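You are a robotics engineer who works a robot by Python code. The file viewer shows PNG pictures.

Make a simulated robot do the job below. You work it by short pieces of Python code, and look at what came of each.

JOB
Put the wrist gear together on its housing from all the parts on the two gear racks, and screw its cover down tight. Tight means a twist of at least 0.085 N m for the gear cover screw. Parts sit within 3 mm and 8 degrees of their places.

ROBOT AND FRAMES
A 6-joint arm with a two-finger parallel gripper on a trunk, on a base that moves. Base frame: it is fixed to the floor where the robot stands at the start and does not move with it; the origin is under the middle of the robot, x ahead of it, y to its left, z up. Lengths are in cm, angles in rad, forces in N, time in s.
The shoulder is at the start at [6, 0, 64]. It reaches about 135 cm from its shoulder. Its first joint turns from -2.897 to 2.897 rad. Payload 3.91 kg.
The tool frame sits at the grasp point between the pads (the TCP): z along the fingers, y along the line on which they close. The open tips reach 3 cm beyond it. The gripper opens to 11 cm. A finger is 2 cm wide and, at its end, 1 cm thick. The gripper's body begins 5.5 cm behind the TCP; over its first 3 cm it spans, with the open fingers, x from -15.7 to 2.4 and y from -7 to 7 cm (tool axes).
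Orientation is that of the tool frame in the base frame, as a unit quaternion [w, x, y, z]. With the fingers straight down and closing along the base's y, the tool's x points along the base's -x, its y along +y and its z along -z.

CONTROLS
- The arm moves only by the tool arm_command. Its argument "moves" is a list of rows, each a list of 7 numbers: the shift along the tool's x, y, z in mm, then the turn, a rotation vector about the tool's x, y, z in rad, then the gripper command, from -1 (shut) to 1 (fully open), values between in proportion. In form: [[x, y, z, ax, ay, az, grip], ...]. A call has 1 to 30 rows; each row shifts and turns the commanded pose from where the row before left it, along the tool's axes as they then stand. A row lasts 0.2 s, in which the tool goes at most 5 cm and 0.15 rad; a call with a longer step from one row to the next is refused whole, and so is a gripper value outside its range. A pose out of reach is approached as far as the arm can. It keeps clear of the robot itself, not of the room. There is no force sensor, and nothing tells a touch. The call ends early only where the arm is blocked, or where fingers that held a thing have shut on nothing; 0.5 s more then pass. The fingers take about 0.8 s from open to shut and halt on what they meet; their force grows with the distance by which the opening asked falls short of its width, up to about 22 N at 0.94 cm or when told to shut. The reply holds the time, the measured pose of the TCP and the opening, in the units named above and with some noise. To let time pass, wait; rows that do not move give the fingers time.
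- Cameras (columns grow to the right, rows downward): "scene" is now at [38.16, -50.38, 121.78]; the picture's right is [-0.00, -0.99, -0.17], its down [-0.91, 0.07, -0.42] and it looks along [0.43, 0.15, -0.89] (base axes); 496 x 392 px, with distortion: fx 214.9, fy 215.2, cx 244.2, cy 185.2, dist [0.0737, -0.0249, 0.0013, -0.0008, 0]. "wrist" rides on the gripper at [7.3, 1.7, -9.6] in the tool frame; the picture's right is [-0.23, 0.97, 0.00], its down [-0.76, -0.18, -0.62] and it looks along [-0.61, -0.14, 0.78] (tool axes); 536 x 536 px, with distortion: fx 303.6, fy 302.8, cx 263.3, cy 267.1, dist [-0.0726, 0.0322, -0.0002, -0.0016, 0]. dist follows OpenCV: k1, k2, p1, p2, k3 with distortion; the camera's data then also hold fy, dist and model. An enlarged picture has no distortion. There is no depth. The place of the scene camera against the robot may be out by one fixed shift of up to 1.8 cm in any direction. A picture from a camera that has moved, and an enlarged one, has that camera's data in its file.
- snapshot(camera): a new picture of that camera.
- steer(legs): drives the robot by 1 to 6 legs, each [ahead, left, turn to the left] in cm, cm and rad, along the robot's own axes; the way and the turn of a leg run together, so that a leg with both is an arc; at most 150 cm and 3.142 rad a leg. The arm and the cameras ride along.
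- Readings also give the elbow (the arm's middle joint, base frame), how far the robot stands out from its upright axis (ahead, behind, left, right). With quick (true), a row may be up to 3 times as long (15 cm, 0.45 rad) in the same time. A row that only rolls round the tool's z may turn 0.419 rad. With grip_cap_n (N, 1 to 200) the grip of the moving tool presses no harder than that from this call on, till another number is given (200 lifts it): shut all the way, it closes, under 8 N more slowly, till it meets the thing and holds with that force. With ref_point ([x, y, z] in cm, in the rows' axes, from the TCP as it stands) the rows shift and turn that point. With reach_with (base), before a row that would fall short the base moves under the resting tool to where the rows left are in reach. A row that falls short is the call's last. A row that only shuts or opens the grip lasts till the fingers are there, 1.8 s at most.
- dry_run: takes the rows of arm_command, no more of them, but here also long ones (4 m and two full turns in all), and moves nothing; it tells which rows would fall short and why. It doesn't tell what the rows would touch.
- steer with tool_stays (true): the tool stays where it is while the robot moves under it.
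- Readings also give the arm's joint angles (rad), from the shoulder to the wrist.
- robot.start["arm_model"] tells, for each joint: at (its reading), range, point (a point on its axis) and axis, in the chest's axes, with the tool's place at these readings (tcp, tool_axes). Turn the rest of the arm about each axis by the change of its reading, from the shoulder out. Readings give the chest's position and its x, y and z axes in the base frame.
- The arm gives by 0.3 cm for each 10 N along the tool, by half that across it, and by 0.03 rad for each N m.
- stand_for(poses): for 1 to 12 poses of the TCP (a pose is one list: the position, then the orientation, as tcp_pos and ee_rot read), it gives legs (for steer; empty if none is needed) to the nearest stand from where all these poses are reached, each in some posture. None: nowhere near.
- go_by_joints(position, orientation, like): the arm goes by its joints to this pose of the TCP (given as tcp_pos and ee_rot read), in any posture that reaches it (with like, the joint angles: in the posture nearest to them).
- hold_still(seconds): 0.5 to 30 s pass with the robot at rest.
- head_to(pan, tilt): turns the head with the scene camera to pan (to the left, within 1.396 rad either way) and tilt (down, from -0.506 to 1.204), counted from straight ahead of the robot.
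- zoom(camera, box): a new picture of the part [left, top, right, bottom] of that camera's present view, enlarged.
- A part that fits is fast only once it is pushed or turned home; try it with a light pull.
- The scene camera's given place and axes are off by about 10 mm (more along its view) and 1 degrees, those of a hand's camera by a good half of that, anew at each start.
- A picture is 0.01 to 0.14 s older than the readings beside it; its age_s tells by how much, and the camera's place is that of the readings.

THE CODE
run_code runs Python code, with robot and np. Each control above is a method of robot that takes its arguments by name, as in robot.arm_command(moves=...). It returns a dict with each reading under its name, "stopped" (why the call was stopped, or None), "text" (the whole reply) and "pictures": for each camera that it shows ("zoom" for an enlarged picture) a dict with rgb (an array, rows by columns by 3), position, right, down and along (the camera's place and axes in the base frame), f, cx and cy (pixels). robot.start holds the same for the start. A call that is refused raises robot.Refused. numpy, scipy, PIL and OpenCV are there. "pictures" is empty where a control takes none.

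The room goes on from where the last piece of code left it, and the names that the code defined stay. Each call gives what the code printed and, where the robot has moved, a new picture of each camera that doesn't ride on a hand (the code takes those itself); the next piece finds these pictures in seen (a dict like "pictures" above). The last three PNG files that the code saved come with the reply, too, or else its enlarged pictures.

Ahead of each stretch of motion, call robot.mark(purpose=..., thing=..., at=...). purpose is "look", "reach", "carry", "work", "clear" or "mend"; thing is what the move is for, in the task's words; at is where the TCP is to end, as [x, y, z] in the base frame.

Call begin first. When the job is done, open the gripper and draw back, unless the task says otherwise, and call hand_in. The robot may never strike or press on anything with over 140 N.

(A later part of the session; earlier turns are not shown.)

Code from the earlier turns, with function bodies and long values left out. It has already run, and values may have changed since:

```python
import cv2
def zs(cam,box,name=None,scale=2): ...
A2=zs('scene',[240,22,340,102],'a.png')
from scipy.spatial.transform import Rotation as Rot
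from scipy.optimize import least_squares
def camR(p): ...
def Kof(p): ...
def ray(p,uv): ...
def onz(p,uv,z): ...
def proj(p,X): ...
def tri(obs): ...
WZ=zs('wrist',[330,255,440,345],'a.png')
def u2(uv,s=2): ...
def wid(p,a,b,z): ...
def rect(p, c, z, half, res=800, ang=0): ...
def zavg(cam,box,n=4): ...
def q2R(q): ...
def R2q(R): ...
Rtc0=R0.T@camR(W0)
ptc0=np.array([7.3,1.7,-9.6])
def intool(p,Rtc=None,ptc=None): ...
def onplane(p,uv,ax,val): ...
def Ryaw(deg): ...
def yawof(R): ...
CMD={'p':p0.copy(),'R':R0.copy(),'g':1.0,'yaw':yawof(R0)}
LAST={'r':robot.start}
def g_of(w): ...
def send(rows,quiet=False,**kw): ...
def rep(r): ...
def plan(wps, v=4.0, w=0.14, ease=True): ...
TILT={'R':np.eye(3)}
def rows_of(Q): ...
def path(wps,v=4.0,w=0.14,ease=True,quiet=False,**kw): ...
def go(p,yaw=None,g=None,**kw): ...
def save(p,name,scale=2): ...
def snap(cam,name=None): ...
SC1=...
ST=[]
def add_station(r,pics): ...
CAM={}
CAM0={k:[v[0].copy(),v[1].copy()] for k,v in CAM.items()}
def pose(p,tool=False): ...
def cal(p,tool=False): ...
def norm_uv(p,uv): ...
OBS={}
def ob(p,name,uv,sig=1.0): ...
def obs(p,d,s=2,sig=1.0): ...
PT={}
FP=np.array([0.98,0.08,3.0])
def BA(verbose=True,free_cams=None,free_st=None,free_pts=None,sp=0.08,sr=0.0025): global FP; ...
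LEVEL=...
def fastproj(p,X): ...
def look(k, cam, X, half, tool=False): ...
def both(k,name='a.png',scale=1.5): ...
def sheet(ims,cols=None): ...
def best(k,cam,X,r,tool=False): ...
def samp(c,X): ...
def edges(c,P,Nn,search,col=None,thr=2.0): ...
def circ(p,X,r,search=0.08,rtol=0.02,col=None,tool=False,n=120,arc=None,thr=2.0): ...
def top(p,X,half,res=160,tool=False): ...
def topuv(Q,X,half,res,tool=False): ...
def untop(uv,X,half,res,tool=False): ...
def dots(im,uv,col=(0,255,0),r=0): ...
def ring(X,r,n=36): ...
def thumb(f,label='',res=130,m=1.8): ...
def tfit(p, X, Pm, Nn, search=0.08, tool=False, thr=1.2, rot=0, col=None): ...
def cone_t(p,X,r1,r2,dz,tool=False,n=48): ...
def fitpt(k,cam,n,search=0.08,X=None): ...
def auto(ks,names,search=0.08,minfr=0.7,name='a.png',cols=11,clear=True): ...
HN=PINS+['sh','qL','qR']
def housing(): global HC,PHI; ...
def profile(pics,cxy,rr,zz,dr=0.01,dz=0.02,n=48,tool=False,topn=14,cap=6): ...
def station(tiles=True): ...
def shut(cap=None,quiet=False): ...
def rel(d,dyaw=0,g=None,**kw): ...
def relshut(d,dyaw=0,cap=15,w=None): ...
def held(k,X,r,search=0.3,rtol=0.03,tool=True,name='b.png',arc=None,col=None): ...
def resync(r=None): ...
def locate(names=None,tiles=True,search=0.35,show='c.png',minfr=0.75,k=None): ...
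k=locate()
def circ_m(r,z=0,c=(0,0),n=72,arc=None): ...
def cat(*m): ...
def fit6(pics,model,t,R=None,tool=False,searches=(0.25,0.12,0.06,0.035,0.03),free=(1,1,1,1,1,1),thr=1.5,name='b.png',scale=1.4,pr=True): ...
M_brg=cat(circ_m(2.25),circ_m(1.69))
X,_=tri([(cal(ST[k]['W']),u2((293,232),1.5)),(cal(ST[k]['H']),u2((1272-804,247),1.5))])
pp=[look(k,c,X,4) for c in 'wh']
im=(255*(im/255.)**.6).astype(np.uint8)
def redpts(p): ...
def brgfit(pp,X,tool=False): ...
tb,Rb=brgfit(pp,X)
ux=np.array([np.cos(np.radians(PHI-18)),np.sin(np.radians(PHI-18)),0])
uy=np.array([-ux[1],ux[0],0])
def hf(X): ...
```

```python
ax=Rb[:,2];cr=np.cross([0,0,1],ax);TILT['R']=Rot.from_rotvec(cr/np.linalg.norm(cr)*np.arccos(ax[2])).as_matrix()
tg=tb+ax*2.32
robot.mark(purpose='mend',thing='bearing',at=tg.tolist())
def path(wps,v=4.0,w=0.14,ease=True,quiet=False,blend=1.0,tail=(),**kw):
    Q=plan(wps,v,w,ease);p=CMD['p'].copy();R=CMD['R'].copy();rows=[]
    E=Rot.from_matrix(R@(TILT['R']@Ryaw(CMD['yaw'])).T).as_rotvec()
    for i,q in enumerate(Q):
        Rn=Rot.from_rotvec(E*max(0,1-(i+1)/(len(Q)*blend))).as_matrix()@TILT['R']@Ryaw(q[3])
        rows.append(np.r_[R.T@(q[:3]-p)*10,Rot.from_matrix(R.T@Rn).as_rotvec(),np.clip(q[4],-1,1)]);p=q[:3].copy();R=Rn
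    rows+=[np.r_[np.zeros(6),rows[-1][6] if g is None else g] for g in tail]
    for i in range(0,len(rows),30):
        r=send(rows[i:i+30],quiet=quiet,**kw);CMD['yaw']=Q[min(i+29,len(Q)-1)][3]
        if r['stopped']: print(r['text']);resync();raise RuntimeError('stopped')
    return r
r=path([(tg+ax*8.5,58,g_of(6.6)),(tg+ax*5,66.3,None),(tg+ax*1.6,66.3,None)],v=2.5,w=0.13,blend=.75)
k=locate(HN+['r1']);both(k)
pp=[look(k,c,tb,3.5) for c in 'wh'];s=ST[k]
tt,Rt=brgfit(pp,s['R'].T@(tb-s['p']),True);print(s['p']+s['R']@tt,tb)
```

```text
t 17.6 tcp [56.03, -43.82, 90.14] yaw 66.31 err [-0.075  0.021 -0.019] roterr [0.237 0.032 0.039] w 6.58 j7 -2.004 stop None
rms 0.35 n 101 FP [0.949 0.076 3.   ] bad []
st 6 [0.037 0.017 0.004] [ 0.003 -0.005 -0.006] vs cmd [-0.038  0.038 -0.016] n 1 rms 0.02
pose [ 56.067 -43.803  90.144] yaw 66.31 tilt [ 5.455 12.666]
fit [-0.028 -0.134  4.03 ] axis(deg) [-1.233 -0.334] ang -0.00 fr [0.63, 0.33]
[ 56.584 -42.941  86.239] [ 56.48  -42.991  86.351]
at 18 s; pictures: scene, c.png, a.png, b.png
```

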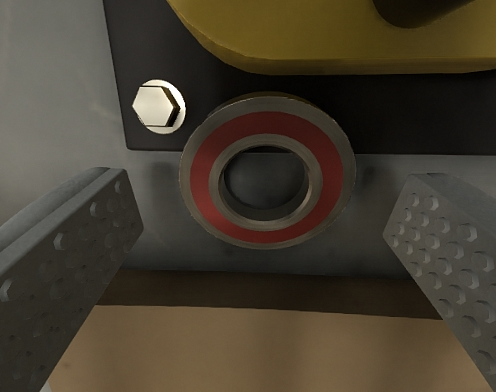

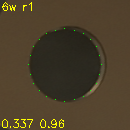

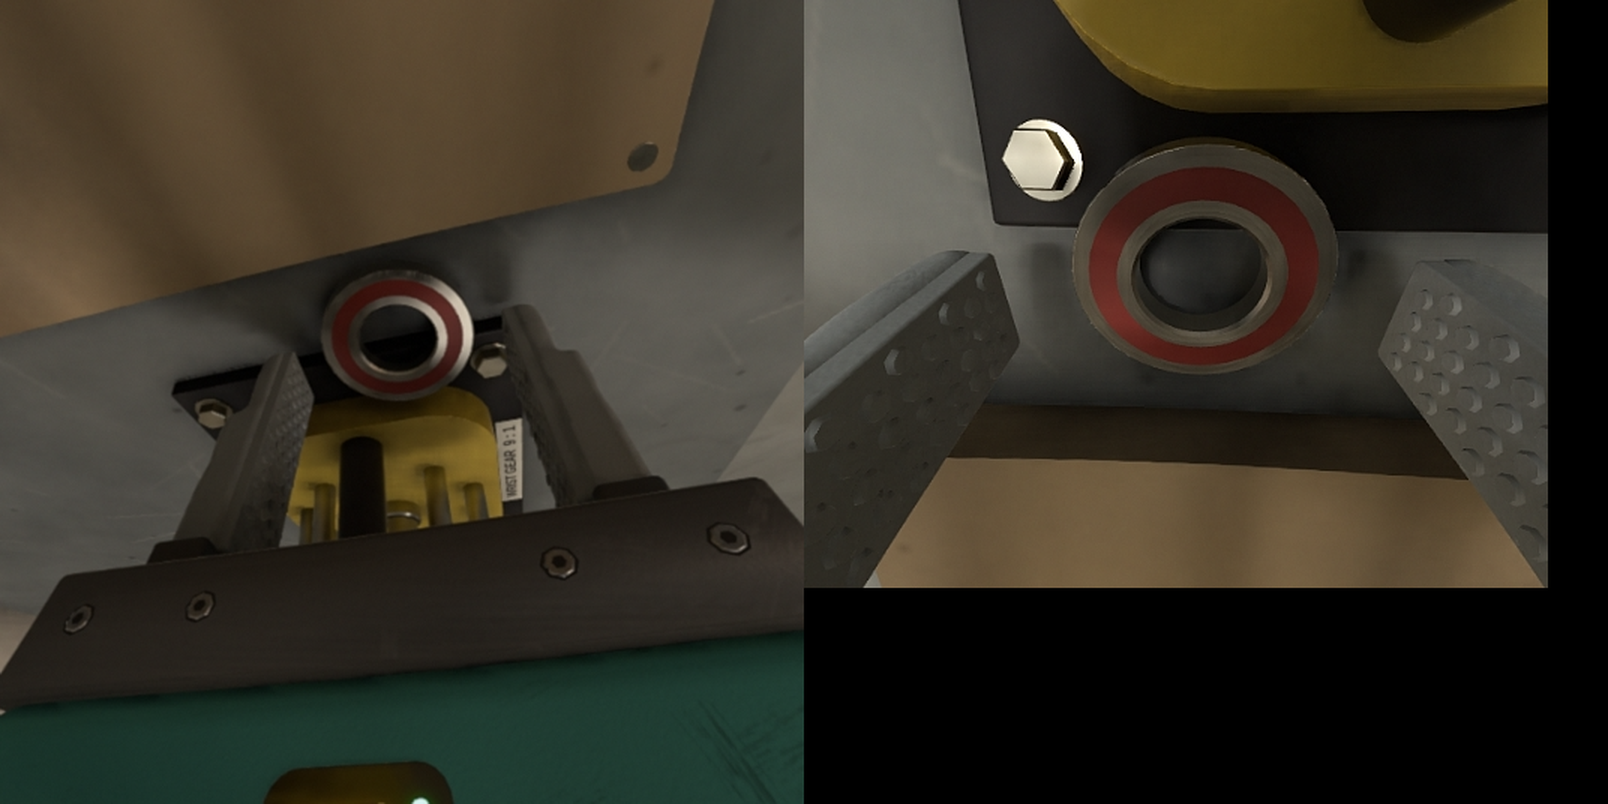

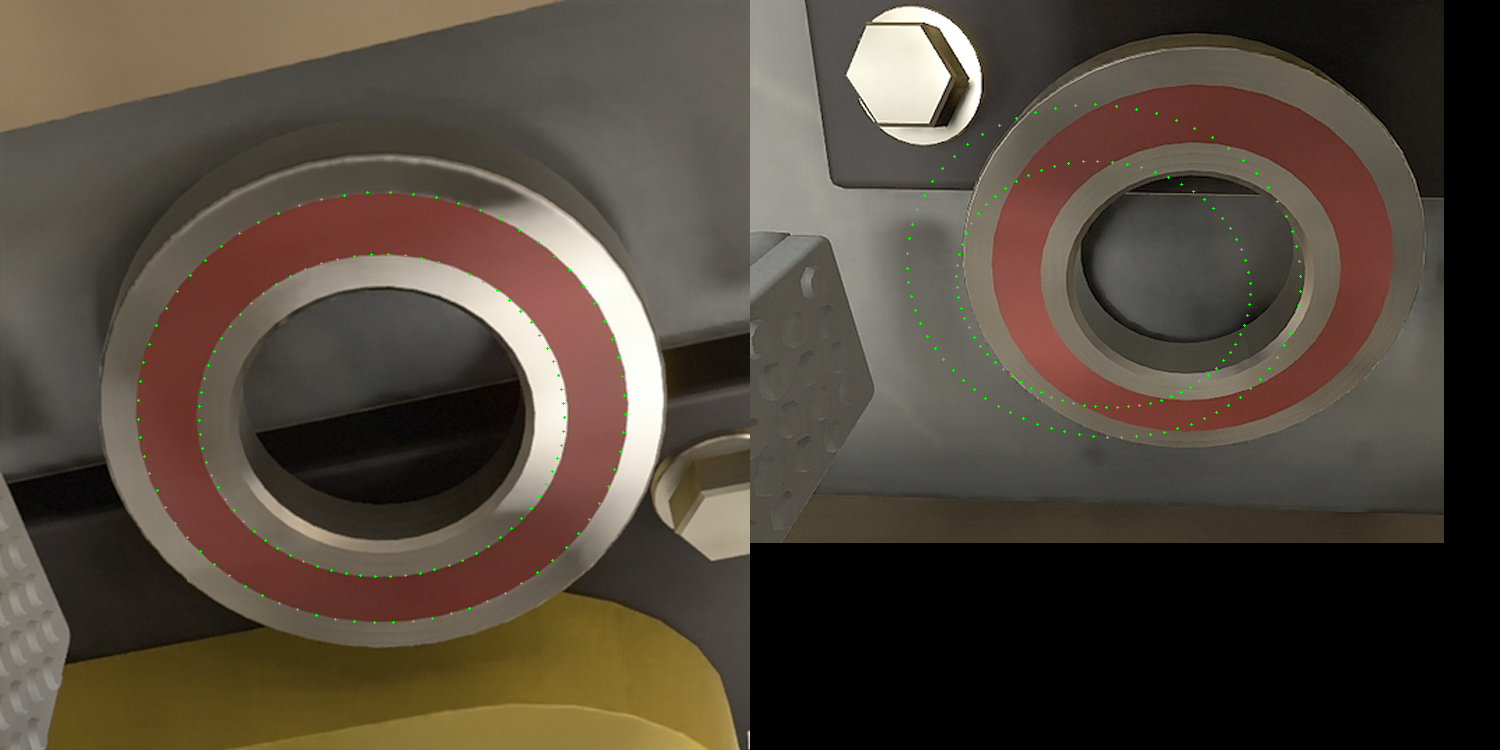

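```python
print(r['text'])
for kk in (2,3,4,5,6):
    s=ST[kk];W=s['W'];H=s['H'];print(kk,Rtc0@camR(W).T@(H['position']-W['position'])+ptc0,(Rtc0@camR(W).T@camR(H))[:,2])
```

```text
time: 17.6
tcp_pos: [56.03, -43.82, 90.14]
ee_rot: [0.101, -0.543, 0.831, 0.067]
grip_width: 6.58
joint angles: [0.789, 0.161, 0.0, 1.703, 0.23, 1.37, -2.004]
elbow: [16.11, -9.92, 121.68]
joints allow a turn about the tool's z of: [4.887, -0.873]
robot x, y, heading: [-0.17, -0.17, -0.002]
stands out: [62.4, 30.5, 30.5, 55.4]
chest position: [6.16, -0.09, 63.91]
chest axes: [[1.0, -0.0001, -0.003], [0.0001, 1.0, 0.002], [0.003, -0.002, 1.0]]
head pan, tilt: [0.042, 0.52]
2 [-4.568  0.547 -1.158] [0.497 0.04  0.867]
3 [-4.575  0.48  -1.053] [0.497 0.039 0.867]
4 [-4.55   0.647 -1.017] [0.497 0.041 0.867]
5 [-4.623  0.545 -1.096] [0.498 0.041 0.866]
6 [-4.502  0.494 -1.075] [0.497 0.039 0.867]
at 18 s; pictures: none, as the robot has not moved
```

```python
SHIFT=np.zeros(3)
def pose(p,tool=False):
    t,R=CAM[p['cam']];s=ST[p['st']]
    if p['cam']!='w': t=t+s['R'].T@SHIFT
    if tool: return t,R
    return s['p']+s['R']@t,s['R']@R
def BA(verbose=True,free_cams=None,free_st=None,free_pts=None,sp=0.07,sr=0.002):
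    global FP,SHIFT
    names=sorted({k[2] for k in OBS if k[2][0]!='F'})
    for n in names:
        if n not in PT:
            oo=[(k,v) for k,v in OBS.items() if k[2]==n]
            if len(oo)<2: continue
            M=np.zeros((3,3));b=np.zeros(3)
            for k,v in oo:
                t,R=pose(dict(st=k[0],cam=k[1]));d=R@np.r_[v[0],1];d/=np.linalg.norm(d);m=np.eye(3)-np.outer(d,d);M+=m;b+=m@t
            PT[n]=np.linalg.solve(M,b)
    names=[n for n in names if n in PT]
    keys=[k for k in OBS if (k[2] in PT or k[2][0]=='F') and (free_st is None or k[0] in free_st or (free_pts and k[2] in free_pts) or (free_cams and k[1] in free_cams))]
    if not keys: print('no obs');return
    cams=list(CAM); glob=free_cams is None
    fc=cams if free_cams is None else free_cams; fs=sorted({k[0] for k in keys}) if free_st is None else free_st; fp=names if free_pts is None else [n for n in free_pts if n in names]
    ci=np.array([cams.index(k[1]) for k in keys]); si=np.array([k[0] for k in keys]); isF=np.array([k[2][0]=='F' for k in keys]); isH=np.array([k[1]!='w' for k in keys])
    pi=np.array([0 if k[2][0]=='F' else names.index(k[2]) for k in keys])
    sx=np.array([1 if k[2][1:2]=='+' else -1 for k in keys]); sy=np.array([1 if k[2][2:3]=='+' else -1 for k in keys]); ww=np.array([ST[k[0]]['w'] for k in keys])
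    N=np.array([OBS[k][0] for k in keys]); SG=np.array([OBS[k][1] for k in keys])
    ct0=np.array([CAM0[c][0] for c in cams]);cR0=np.array([CAM0[c][1] for c in cams]);sp0=np.array([s['p0'] for s in ST]);sR0=np.array([s['R0'] for s in ST])
    xc=np.array([np.r_[CAM[c][0]-CAM0[c][0],Rot.from_matrix(CAM[c][1]@CAM0[c][1].T).as_rotvec()] for c in cams])
    xs=np.array([np.r_[s['p']-s['p0'],Rot.from_matrix(s['R']@s['R0'].T).as_rotvec()] for s in ST]); xp=np.array([PT[n] for n in names])
    ic=[cams.index(c) for c in fc]; ip=[names.index(n) for n in fp]; g0=np.r_[FP,SHIFT]
    def un(x):
        a=xc.copy();b=xs.copy();c=xp.copy();n1=6*len(ic);n2=n1+6*len(fs);n3=n2+3*len(ip)
        a[ic]=x[:n1].reshape(-1,6);b[fs]=x[n1:n2].reshape(-1,6);c[ip]=x[n2:n3].reshape(-1,3)
        return a,b,c,(x[n3:] if glob else g0)
    def res(x,raw=False):
        a,b,c,f=un(x)
        ct=ct0+a[:,:3];cR=Rot.from_rotvec(a[:,3:]).as_matrix()@cR0;p=sp0+b[:,:3];R=Rot.from_rotvec(b[:,3:]).as_matrix()@sR0
        Xt=np.einsum('nji,nj->ni',R[si],c[pi]-p[si])
        Xt[isF]=np.c_[sx*f[0],sy*(ww/2+f[1]),np.full(len(ww),f[2])][isF]
        Xt=Xt-isH[:,None]*np.einsum('nji,j->ni',R[si],f[3:])
        Xc=np.einsum('nji,nj->ni',cR[ci],Xt-ct[ci]); e=(Xc[:,:2]/Xc[:,2:]-N)/SG[:,None]
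        if raw: return e,ct,cR,p,R,c,f
        ex=[]
        for grp in LEVEL:
            z=np.array([c[names.index(n)][2] for n in grp if n in names])
            if len(z)>1: ex.append((z-z.mean())/0.005)
        return np.concatenate([e.ravel(),(a/np.r_[[1.]*3,[.02]*3]).ravel(),(b[fs]/np.r_[[sp]*3,[sr]*3]).ravel(),(f-[0.98,0.08,3.0,0,0,0])/[.04,.06,.03,1,1,1]]+ex)
    x0=np.r_[xc[ic].ravel(),xs[fs].ravel(),xp[ip].ravel(),g0 if glob else []]
    so=least_squares(res,x0,loss='soft_l1',f_scale=2.0,x_scale='jac',max_nfev=60)
    e,ct,cR,p,R,c,f=res(so.x,True);FP=f[:3];SHIFT=f[3:]
    for i,n in enumerate(cams): CAM[n]=[ct[i],cR[i]]
    for i,s in enumerate(ST): s['p']=p[i];s['R']=R[i]
    for i,n in enumerate(names): PT[n]=c[i]
    if verbose:
        a,b,_,_=un(so.x); en=np.linalg.norm(e,axis=1);bad=[(keys[i],round(float(en[i]),1)) for i in np.argsort(-en)[:8] if en[i]>3]
        if glob: print('rms',np.sqrt((e**2).mean()).round(2),'n',len(e),'FP',FP,'SHIFT',SHIFT)
        if bad: print('bad',bad)
        for i in ic: print(cams[i],ct[i],np.degrees(a[i,3:]))
        for i in fs[-5:]: print('st',i,b[i,:3],np.degrees(b[i,3:]),'vs cmd',p[i]-ST[i]['cmd'][0],'n',(si==i).sum(),'rms %.2f'%np.sqrt((e[si==i]**2).mean()))
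obs(ST[6]['H'],{'F-+':(989-804,254),'F++':(1019-804,338),'F--':(1421-804,262),'F+-':(1378-804,353)},1.5,1)
BA(False)
def brg_obs(k,X,R,name):
    for c in 'wh':
        p=best(k,c,X,2.4);t,_=fit6([p],M_brg,X,R,free=(1,1,1,1,1,0),name=None);ob(p,name,fastproj(cal(p),t[None])[0],.3)
brg_obs(5,tb,Rb,'brg2');brg_obs(6,tb,Rb,'brg2');BA();housing()
s=ST[6];tt,Rt=brgfit(pp,tt,True);print(s['p']+s['R']@tt,tb)
```

```text
fit [ 56.498 -42.981  86.319] axis(deg) [ -5.534 -12.364] ang -0.60 fr [1.0]
fit [ 56.492 -42.978  86.326] axis(deg) [ -5.547 -12.367] ang -0.60 fr [1.0]
fit [ 56.51  -43.035  86.372] axis(deg) [ -5.387 -12.416] ang -0.61 fr [1.0]
fit [ 56.505 -43.063  86.375] axis(deg) [ -5.386 -12.482] ang -0.61 fr [1.0]
rms 0.38 n 109 FP [0.946 0.083 3.003] SHIFT [-0.593 -0.686  0.174]
w [ 7.801  1.658 -9.641] [ 0.057  0.625 -0.084]
hA [-15.438   1.267  -2.733] [ 0.323  0.989 -0.021]
hB [-4.139  0.028 -1.303] [ 0.431  0.879 -0.194]
st 1 [ 0.068 -0.083  0.024] [ 0.015  0.007 -0.095] vs cmd [-0.112 -0.033  0.004] n 29 rms 0.30
st 2 [-0.05  -0.069  0.009] [-0.075  0.038 -0.006] vs cmd [-0.01  -0.049  0.059] n 14 rms 0.31
st 3 [0.026 0.03  0.015] [-0.02  -0.012  0.027] vs cmd [-0.184 -0.04   0.115] n 3 rms 0.12
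st 5 [-0.03   0.082  0.025] [0.039 0.034 0.067] vs cmd [-0.03   0.082  0.025] n 18 rms 0.21
st 6 [ 0.011  0.066 -0.033] [ 0.012 -0.036  0.07 ] vs cmd [-0.064  0.087 -0.052] n 7 rms 0.93
HC [ 63.278 -34.018  91.152] R [4.399 4.399 4.398 4.4   4.4   4.398 4.398 4.397 4.397 4.397] phi -5.793654584820234 sh [-0.003 -0.002  0.5  ] q [2.576 5.853 0.677] [-2.582 -5.852  0.676] 12.790826137817985 12.799600469278962
fit [ 0.064 -0.113  3.86 ] axis(deg) [ 0.259 -0.02 ] ang 0.00 fr [1.0, 1.0]
[ 56.488 -43.002  86.345] [ 56.48  -42.991  86.351]
at 18 s; pictures: b.png
```

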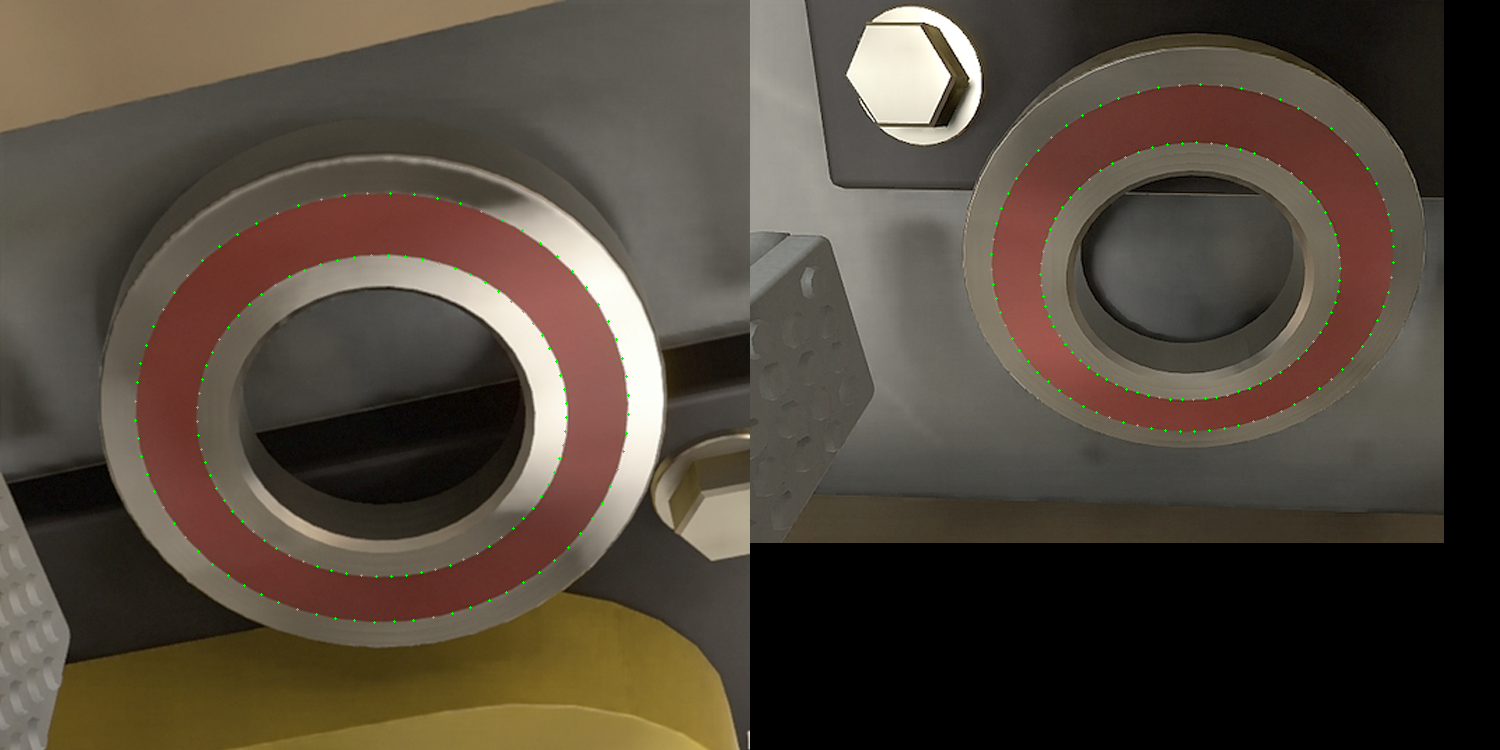

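```python
r=rel(ST[6]['R']@(tt-[0,0,2.28]),v=1.0,tail=(None,-1),grip_cap_n=22)
k=station(False);pp=[look(k,c,[0,0,2.3],3.0,True) for c in 'wh'];tt,Rt=brgfit(pp,[0,0,2.3],True)
```

```text
t 20.2 tcp [56.4, -43.48, 88.49] yaw 66.40 err [ 0.065  0.114 -0.12 ] roterr [-0.057  0.248  0.145] w 5.12 j7 -2.0 stop None
fit [-0.057 -0.     2.264] axis(deg) [0.239 0.007] ang 0.00 fr [1.0, 1.0]
at 20 s; pictures: scene, b.png
```

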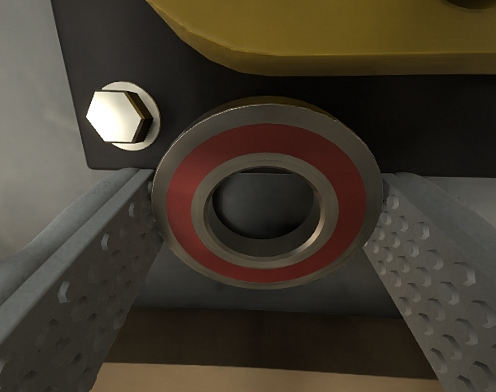

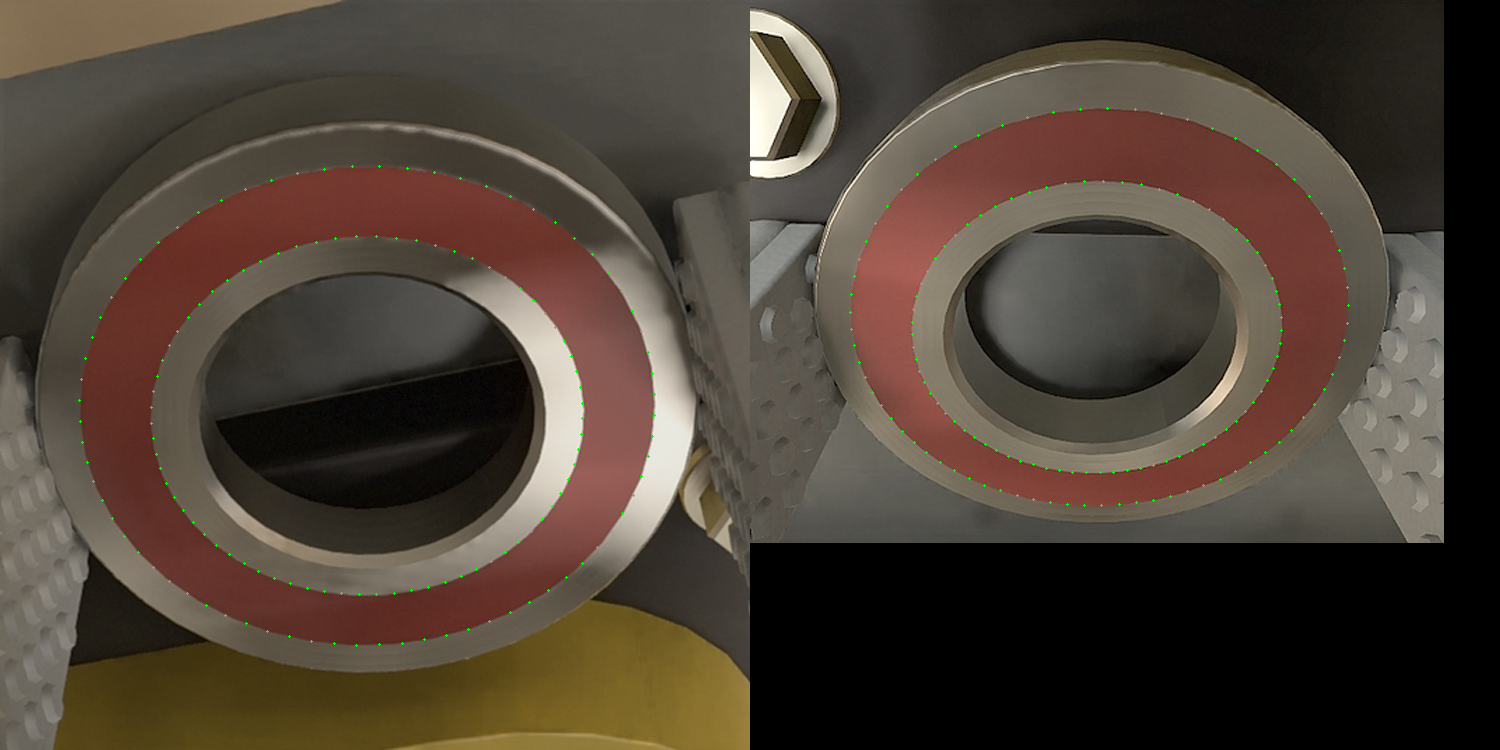

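```python
robot.mark(purpose='carry',thing='bearing',at=[63.28,-34.02,91.3])
r=rel(ax*2.5,v=1.2)
k=station(False);pp=[look(k,c,[0,0,2.3],3.0,True) for c in 'wh'];tt,Rt=brgfit(pp,tt,True)
```

```text
t 21.6 tcp [56.06, -44.08, 91.16] yaw 66.38 err [-0.035  0.056  0.121] roterr [-0.024  0.406  0.164] w 5.12 j7 -1.998 stop None
fit [-0.057 -0.     2.265] axis(deg) [0.225 0.028] ang 0.00 fr [1.0, 1.0]
at 22 s; pictures: scene, b.png
```

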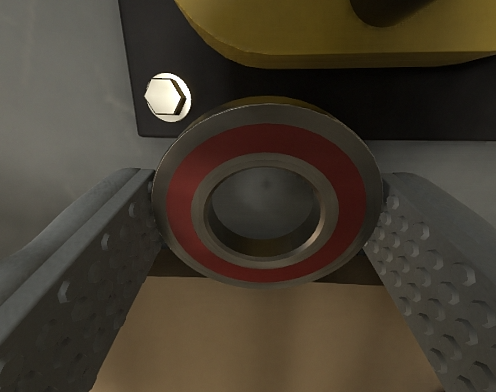

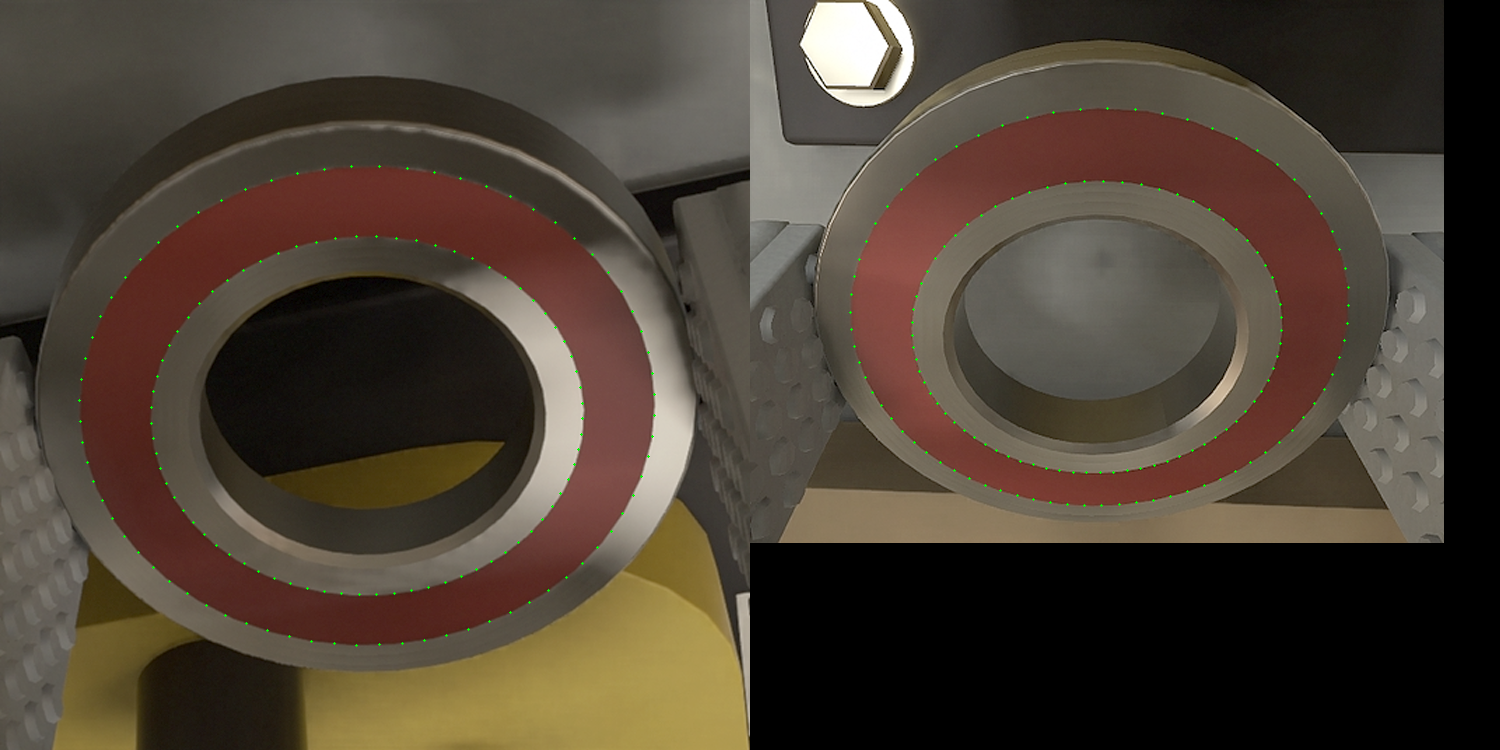

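```python
_plan=plan
def plan(wps,v=4.0,w=0.14,ease=True):
    Q=_plan(wps,v,w,ease)
    if len(wps)>1 and len(Q)>4:
        F=np.vstack([np.r_[CMD['p'],CMD['yaw'],CMD['g']],Q]);F[1:-1,:4]=((F[:-2]+2*F[1:-1]+F[2:])/4)[:,:4];Q=F[1:]
    return Q
def hp(x,y,z): return np.r_[(HC+x*ux+y*uy)[:2],z]
TILT['R']=np.eye(3)
r=path([([56.1,-44.0,94.5],None,None),([57.0,-42.7,96.6],None,None),([59.5,-39.2,97.0],None,None),(hp(-.3,-1.2,96.7),None,None),(hp(0,0,96.0),66.2,None),(hp(0,0,95.2),66.2,None)],v=2.0,blend=.7)
k=locate();both(k)
pp=[look(k,c,[0,0,2.3],3.0,True) for c in 'wh'];tt,Rt=brgfit(pp,tt,True);s=ST[k];print(s['p']+s['R']@(tt+[0,0,.8])-HC)
```

```text
t 24.3 tcp [63.3, -33.94, 95.14] yaw 66.33 err [ 0.022  0.078 -0.06 ] roterr [0.096 0.063 0.131] w 5.12 j7 -1.695 stop None
bad [((9, 'hB', 'p7'), 4.8), ((9, 'hB', 'p6'), 3.6)]
st 9 [-0.073  0.014 -0.025] [ 0.34  -0.243 -0.025] vs cmd [-0.051  0.092 -0.085] n 16 rms 1.78
pose [ 63.227 -33.926  95.115] yaw 66.31 tilt [0.181 0.436]
fit [-0.046 -0.001  2.254] axis(deg) [0.167 0.103] ang -0.00 fr [0.91, 0.97]
[-0.022  0.157  0.91 ]
at 24 s; pictures: scene, c.png, a.png, b.png
```

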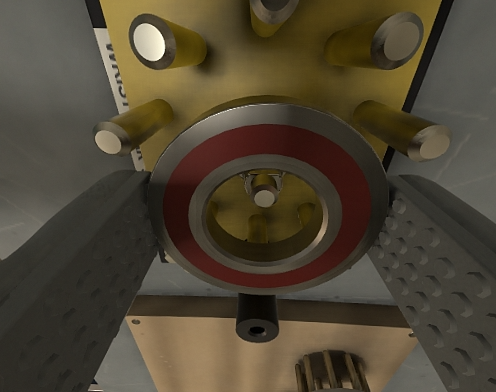

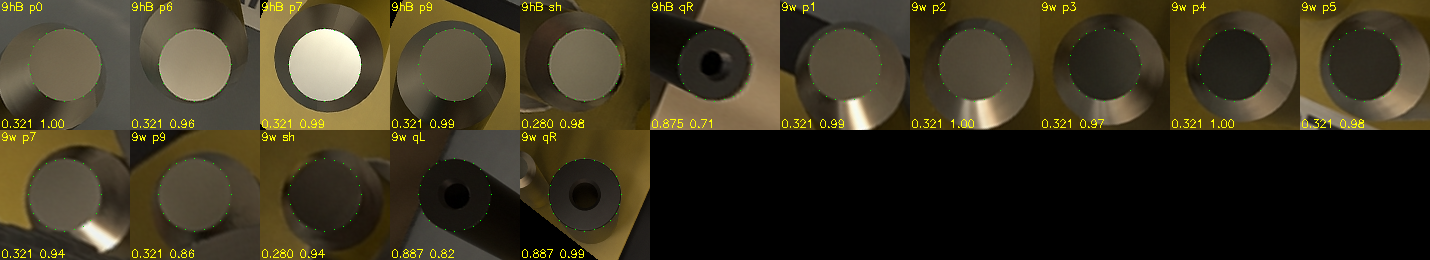

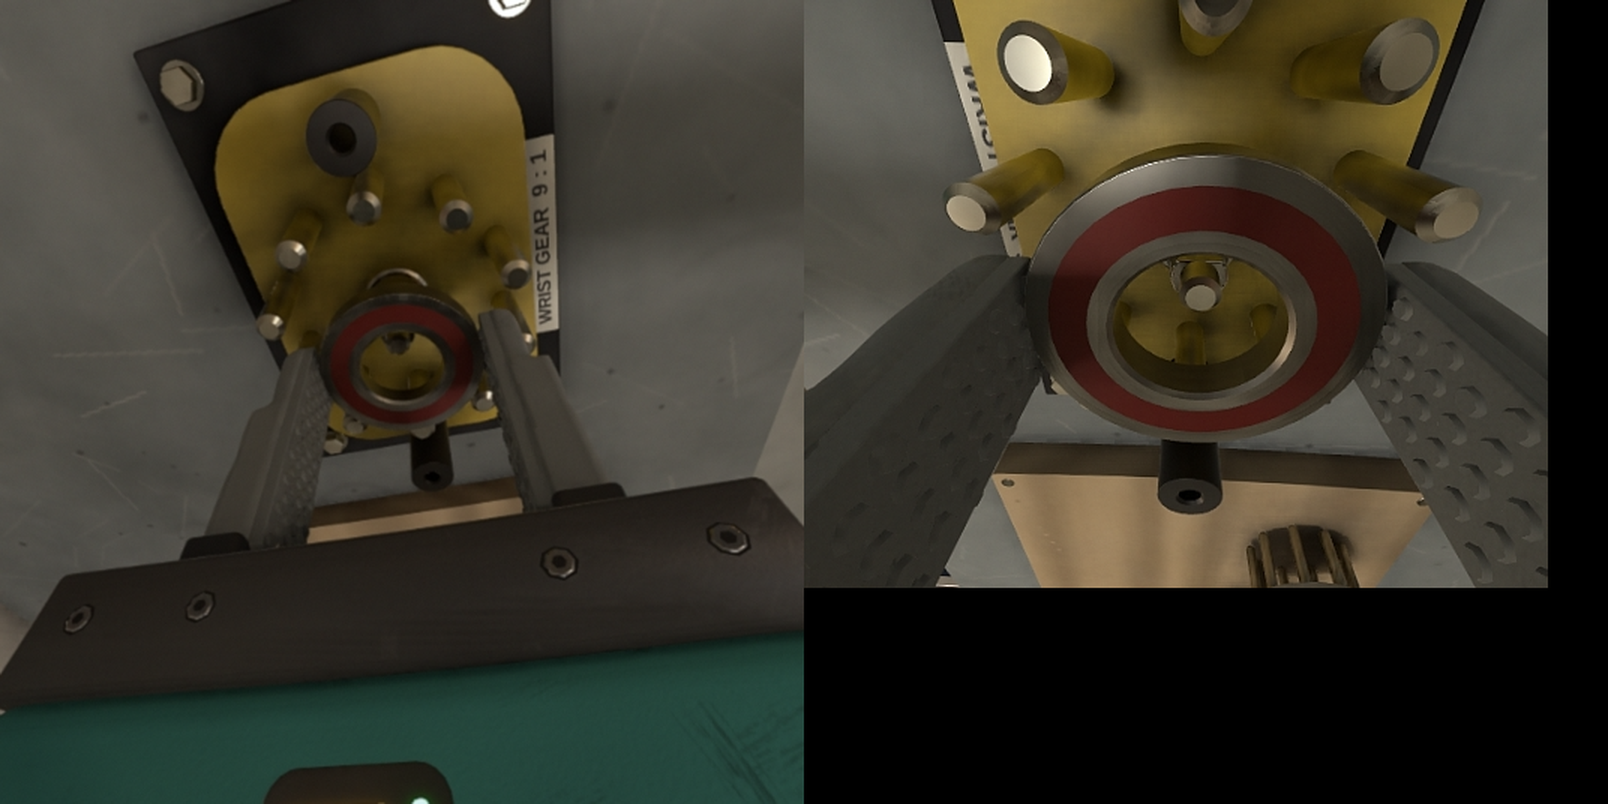

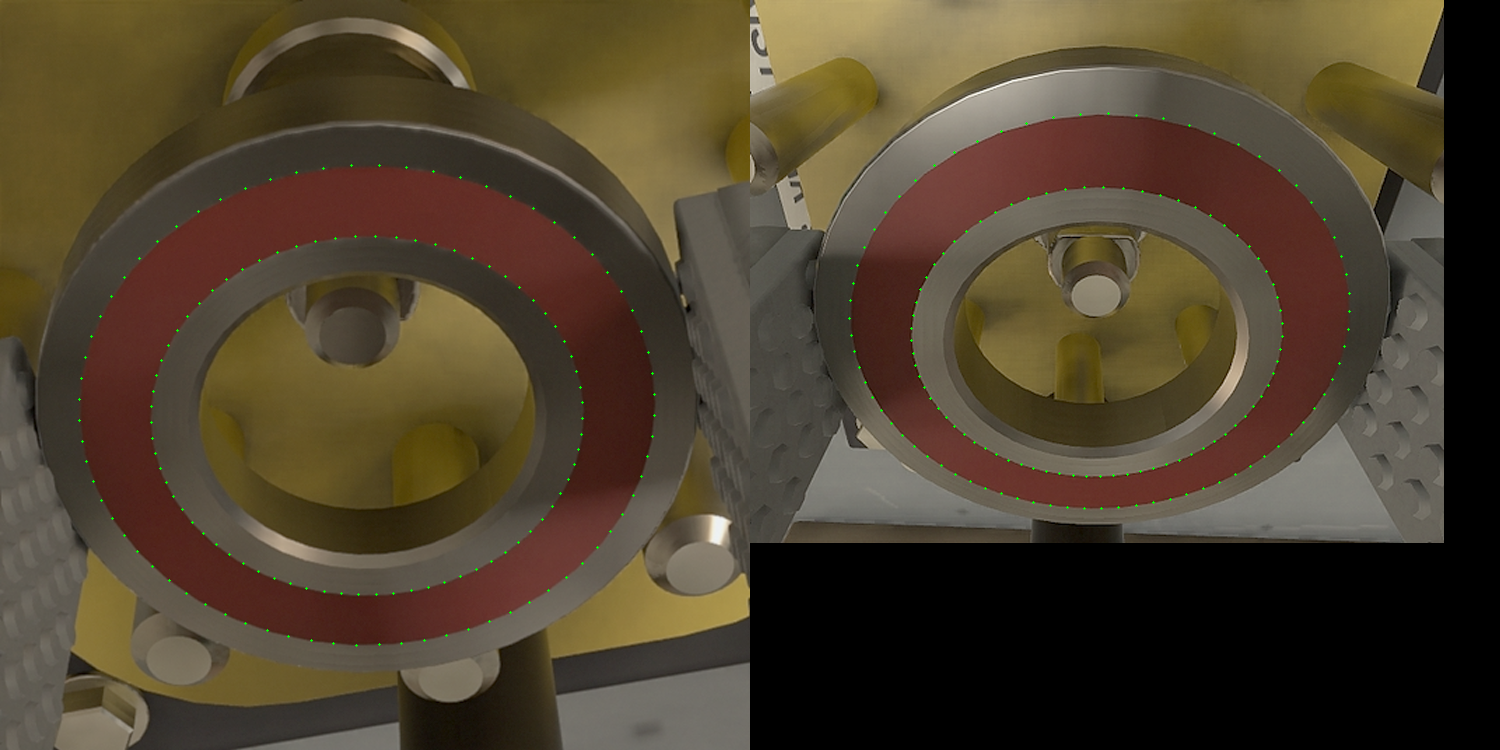

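```python
OBS.pop((9,'hB','qR'));BA();housing()
ux=np.array([np.cos(np.radians(PHI-18)),np.sin(np.radians(PHI-18)),0]);uy=np.array([-ux[1],ux[0],0])
tt,Rt=brgfit(pp,tt,True);s=ST[k];B_=s['p']+s['R']@(tt+[0,0,.8]);print(B_-HC,np.degrees((s['R']@Rt)[:2,2]))
d=hp(0,0,89.0)-B_;c=CMD['p'].copy()
r=path([(c+[d[0],d[1],-.7],None,None),(c+d,None,None)],v=.7)
k=locate();both(k)
pp=[look(k,c,[0,0,2.3],3.0,True) for c in 'wh'];tt,Rt=brgfit(pp,tt,True);s=ST[k];B_=s['p']+s['R']@(tt+[0,0,.8]);print(hf(B_))
```

```text
rms 0.38 n 124 FP [0.947 0.085 3.003] SHIFT [-0.606 -0.665  0.057]
w [ 7.81   1.67  -9.642] [ 0.088  0.597 -0.063]
hA [-15.457   1.248  -2.86 ] [ 0.357  0.963 -0.002]
hB [-4.155  0.011 -1.424] [ 0.46   0.864 -0.178]
st 2 [-0.041 -0.073  0.01 ] [-0.065  0.048 -0.003] vs cmd [-0.001 -0.053  0.06 ] n 14 rms 0.30
st 3 [0.036 0.023 0.014] [-0.02  -0.014  0.023] vs cmd [-0.174 -0.047  0.114] n 3 rms 0.14
st 5 [-0.013  0.079  0.026] [0.04  0.055 0.084] vs cmd [-0.013  0.079  0.026] n 18 rms 0.24
st 6 [ 0.026  0.058 -0.031] [ 0.01  -0.035  0.06 ] vs cmd [-0.049  0.079 -0.051] n 7 rms 0.95
st 9 [-0.054  0.014 -0.006] [ 0.048 -0.072 -0.039] vs cmd [-0.031  0.091 -0.066] n 15 rms 0.24
HC [ 63.295 -34.02   91.15 ] R [4.401 4.4   4.398 4.399 4.4   4.4   4.399 4.397 4.398 4.399] phi -5.790918903177314 sh [-0.002 -0.001  0.5  ] q [2.577 5.853 0.675] [-2.584 -5.853  0.675] 12.793765188419847 12.807062810901705
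fit [-0.062 -0.     2.268] axis(deg) [0.24  0.004] ang 0.00 fr [1.0, 1.0]
[-0.023  0.158  0.916] [-0.091 -0.074]
t 26.0 tcp [63.17, -34.08, 92.09] yaw 66.33 err [-0.131  0.096 -0.044] roterr [ 0.159 -0.033  0.131] w 5.12 j7 -1.698 stop None
st 10 [-0.034  0.038  0.025] [-0.046 -0.029 -0.01 ] vs cmd [-0.165  0.134 -0.019] n 14 rms 0.49
pose [ 63.136 -34.042  92.115] yaw 66.32 tilt [0.063 0.113]
Traceback (most recent call last):
  File "code33", line 8, in <module>
    pp=[look(k,c,[0,0,2.3],3.0,True) for c in 'wh'];tt,Rt=brgfit(pp,tt,True);s=ST[k];B_=s['p']+s['R']@(tt+[0,0,.8]);print(hf(B_))
                                                          ~~~~~~^^^^^^^^^^^^
  File "code26", line 8, in brgfit
    D=[(cal(p,tool)['position'],ray(cal(p,tool),q),r) for p in pp for q,r in zip(redpts(p),(2.25,1.69))]
                                                                                 ~~~~~~^^^
  File "code26", line 6, in redpts
    return cs[0][::5,0].astype(float),cs[1][::5,0].astype(float)
                                      ~~^^^
IndexError: list index out of range
at 26 s; pictures: scene, b.png, c.png, a.png
```

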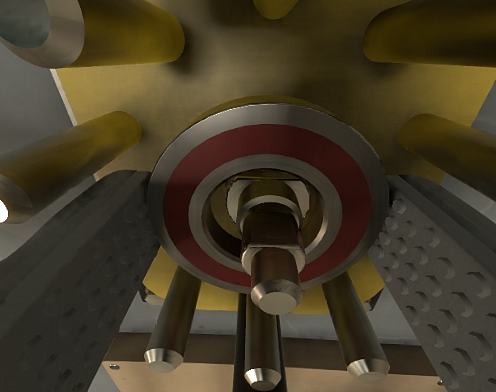

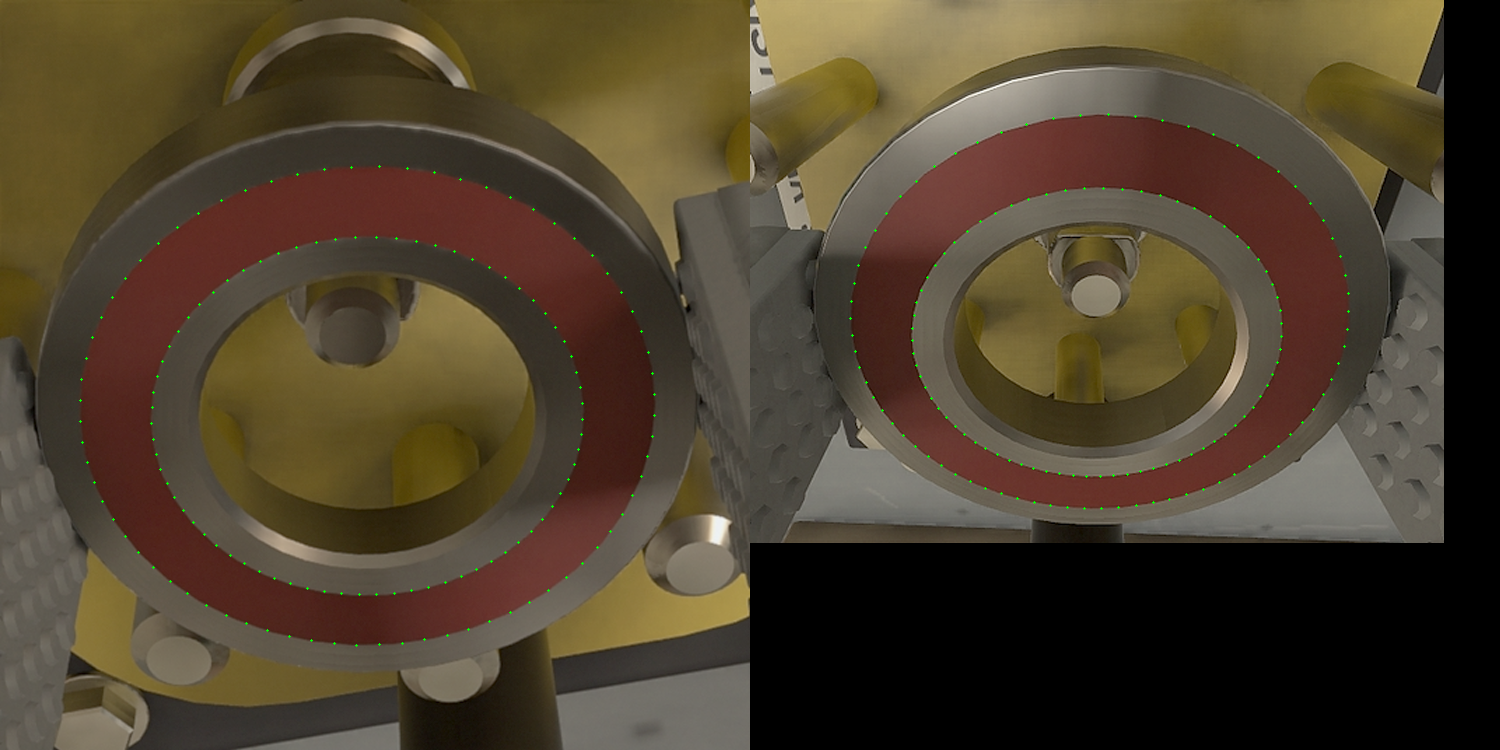

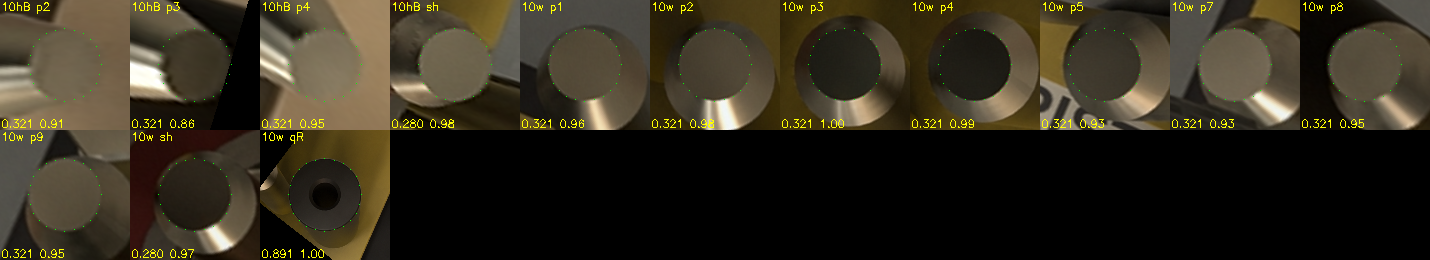

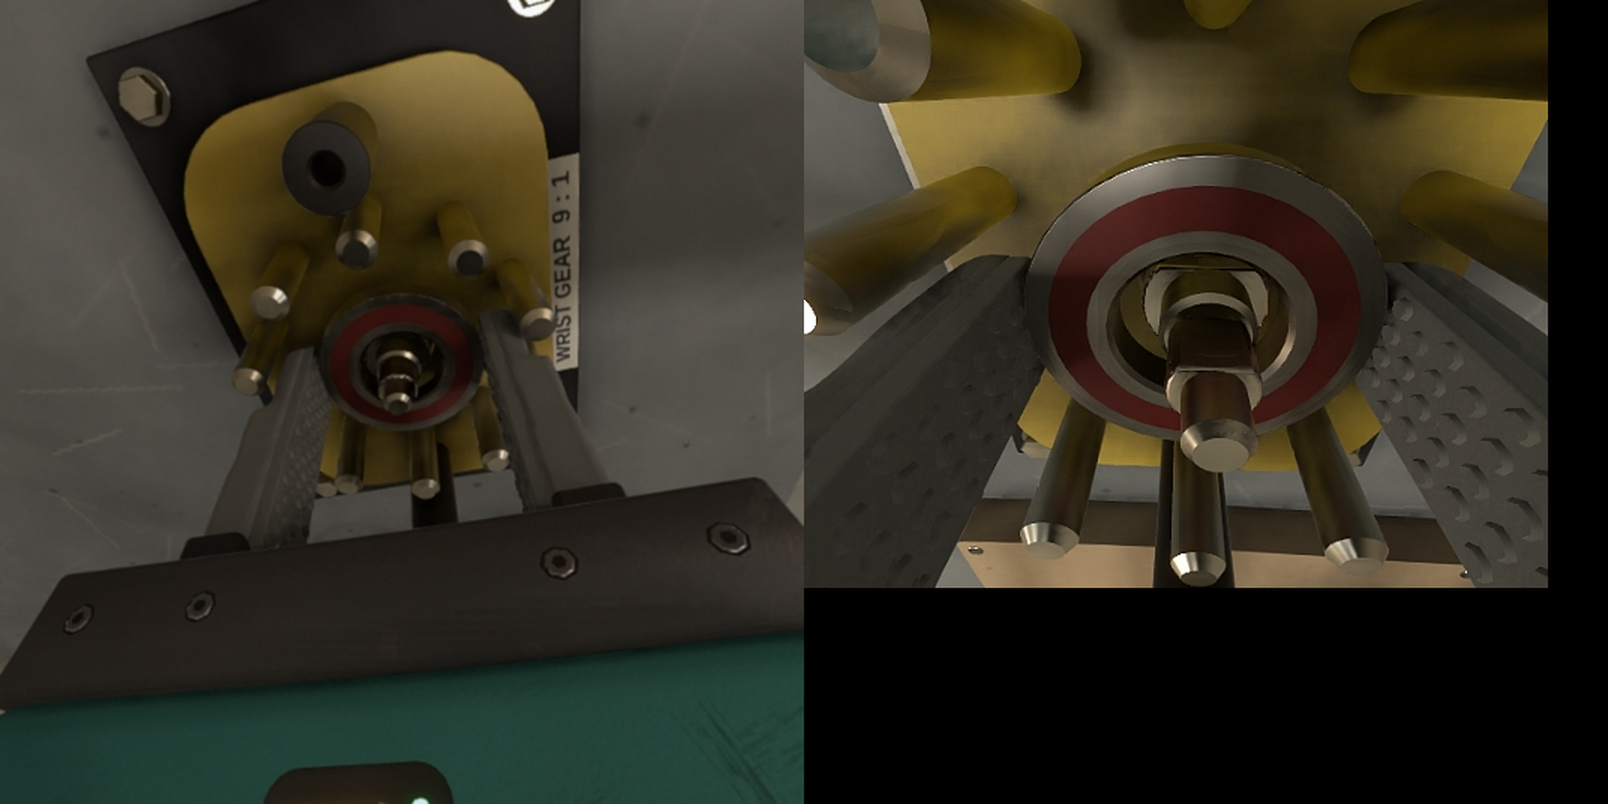

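```python
def part(k,t,R=np.eye(3),dz=0):
    s=ST[k];X=s['p']+s['R']@(t+R[:,2]*dz);print('part at',hf(X),'tilt',np.degrees((s['R']@R)[:2,2]));return X
tt,Rt=fit6(pp,M_brg,tt,Rt,True,(.08,.04,.03),(1,1,1,1,1,0),name=None);B_=part(k,tt,Rt,.8)
ps=look(k,'h',hp(0,0,89.6),2.2);save(sheet([top(ps,hp(0,0,89.15),1.5,600),top(ps,hp(0,0,90.93),1.0,600)]),'b.png',1)
d=hp(0,0,88.2)-B_;c=CMD['p'].copy()
r=path([(c+[d[0],d[1],-.35],None,None),(c+d,None,None)],v=.3)
k=locate();both(k)
pp=[look(k,c,[0,0,2.3],3.0,True) for c in 'wh'];tt,Rt=fit6(pp,M_brg,tt,Rt,True,(.08,.04,.03),(1,1,1,1,1,0),name=None);B_=part(k,tt,Rt,.8)
```

```text
fit [-0.061 -0.001  2.267] axis(deg) [ 0.22  -0.014] ang 0.00 fr [0.96, 0.91]
part at [-0.136 -0.019 89.048] tilt [-0.013 -0.094]
t 27.4 tcp [63.43, -34.2, 91.37] yaw 66.33 err [-0.002  0.013  0.084] roterr [ 0.159 -0.033  0.131] w 5.12 j7 -1.698 stop None
st 11 [-0.024  0.012 -0.071] [-0.007 -0.024 -0.024] vs cmd [-0.026  0.025  0.013] n 11 rms 0.37
pose [ 63.406 -34.188  91.299] yaw 66.31 tilt [0.057 0.152]
fit [-0.062 -0.001  2.267] axis(deg) [ 0.199 -0.024] ang 0.00 fr [0.93, 0.91]
part at [ 0.17  -0.041 88.231] tilt [-0.001 -0.04 ]
at 27 s; pictures: scene, b.png, c.png, a.png
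```

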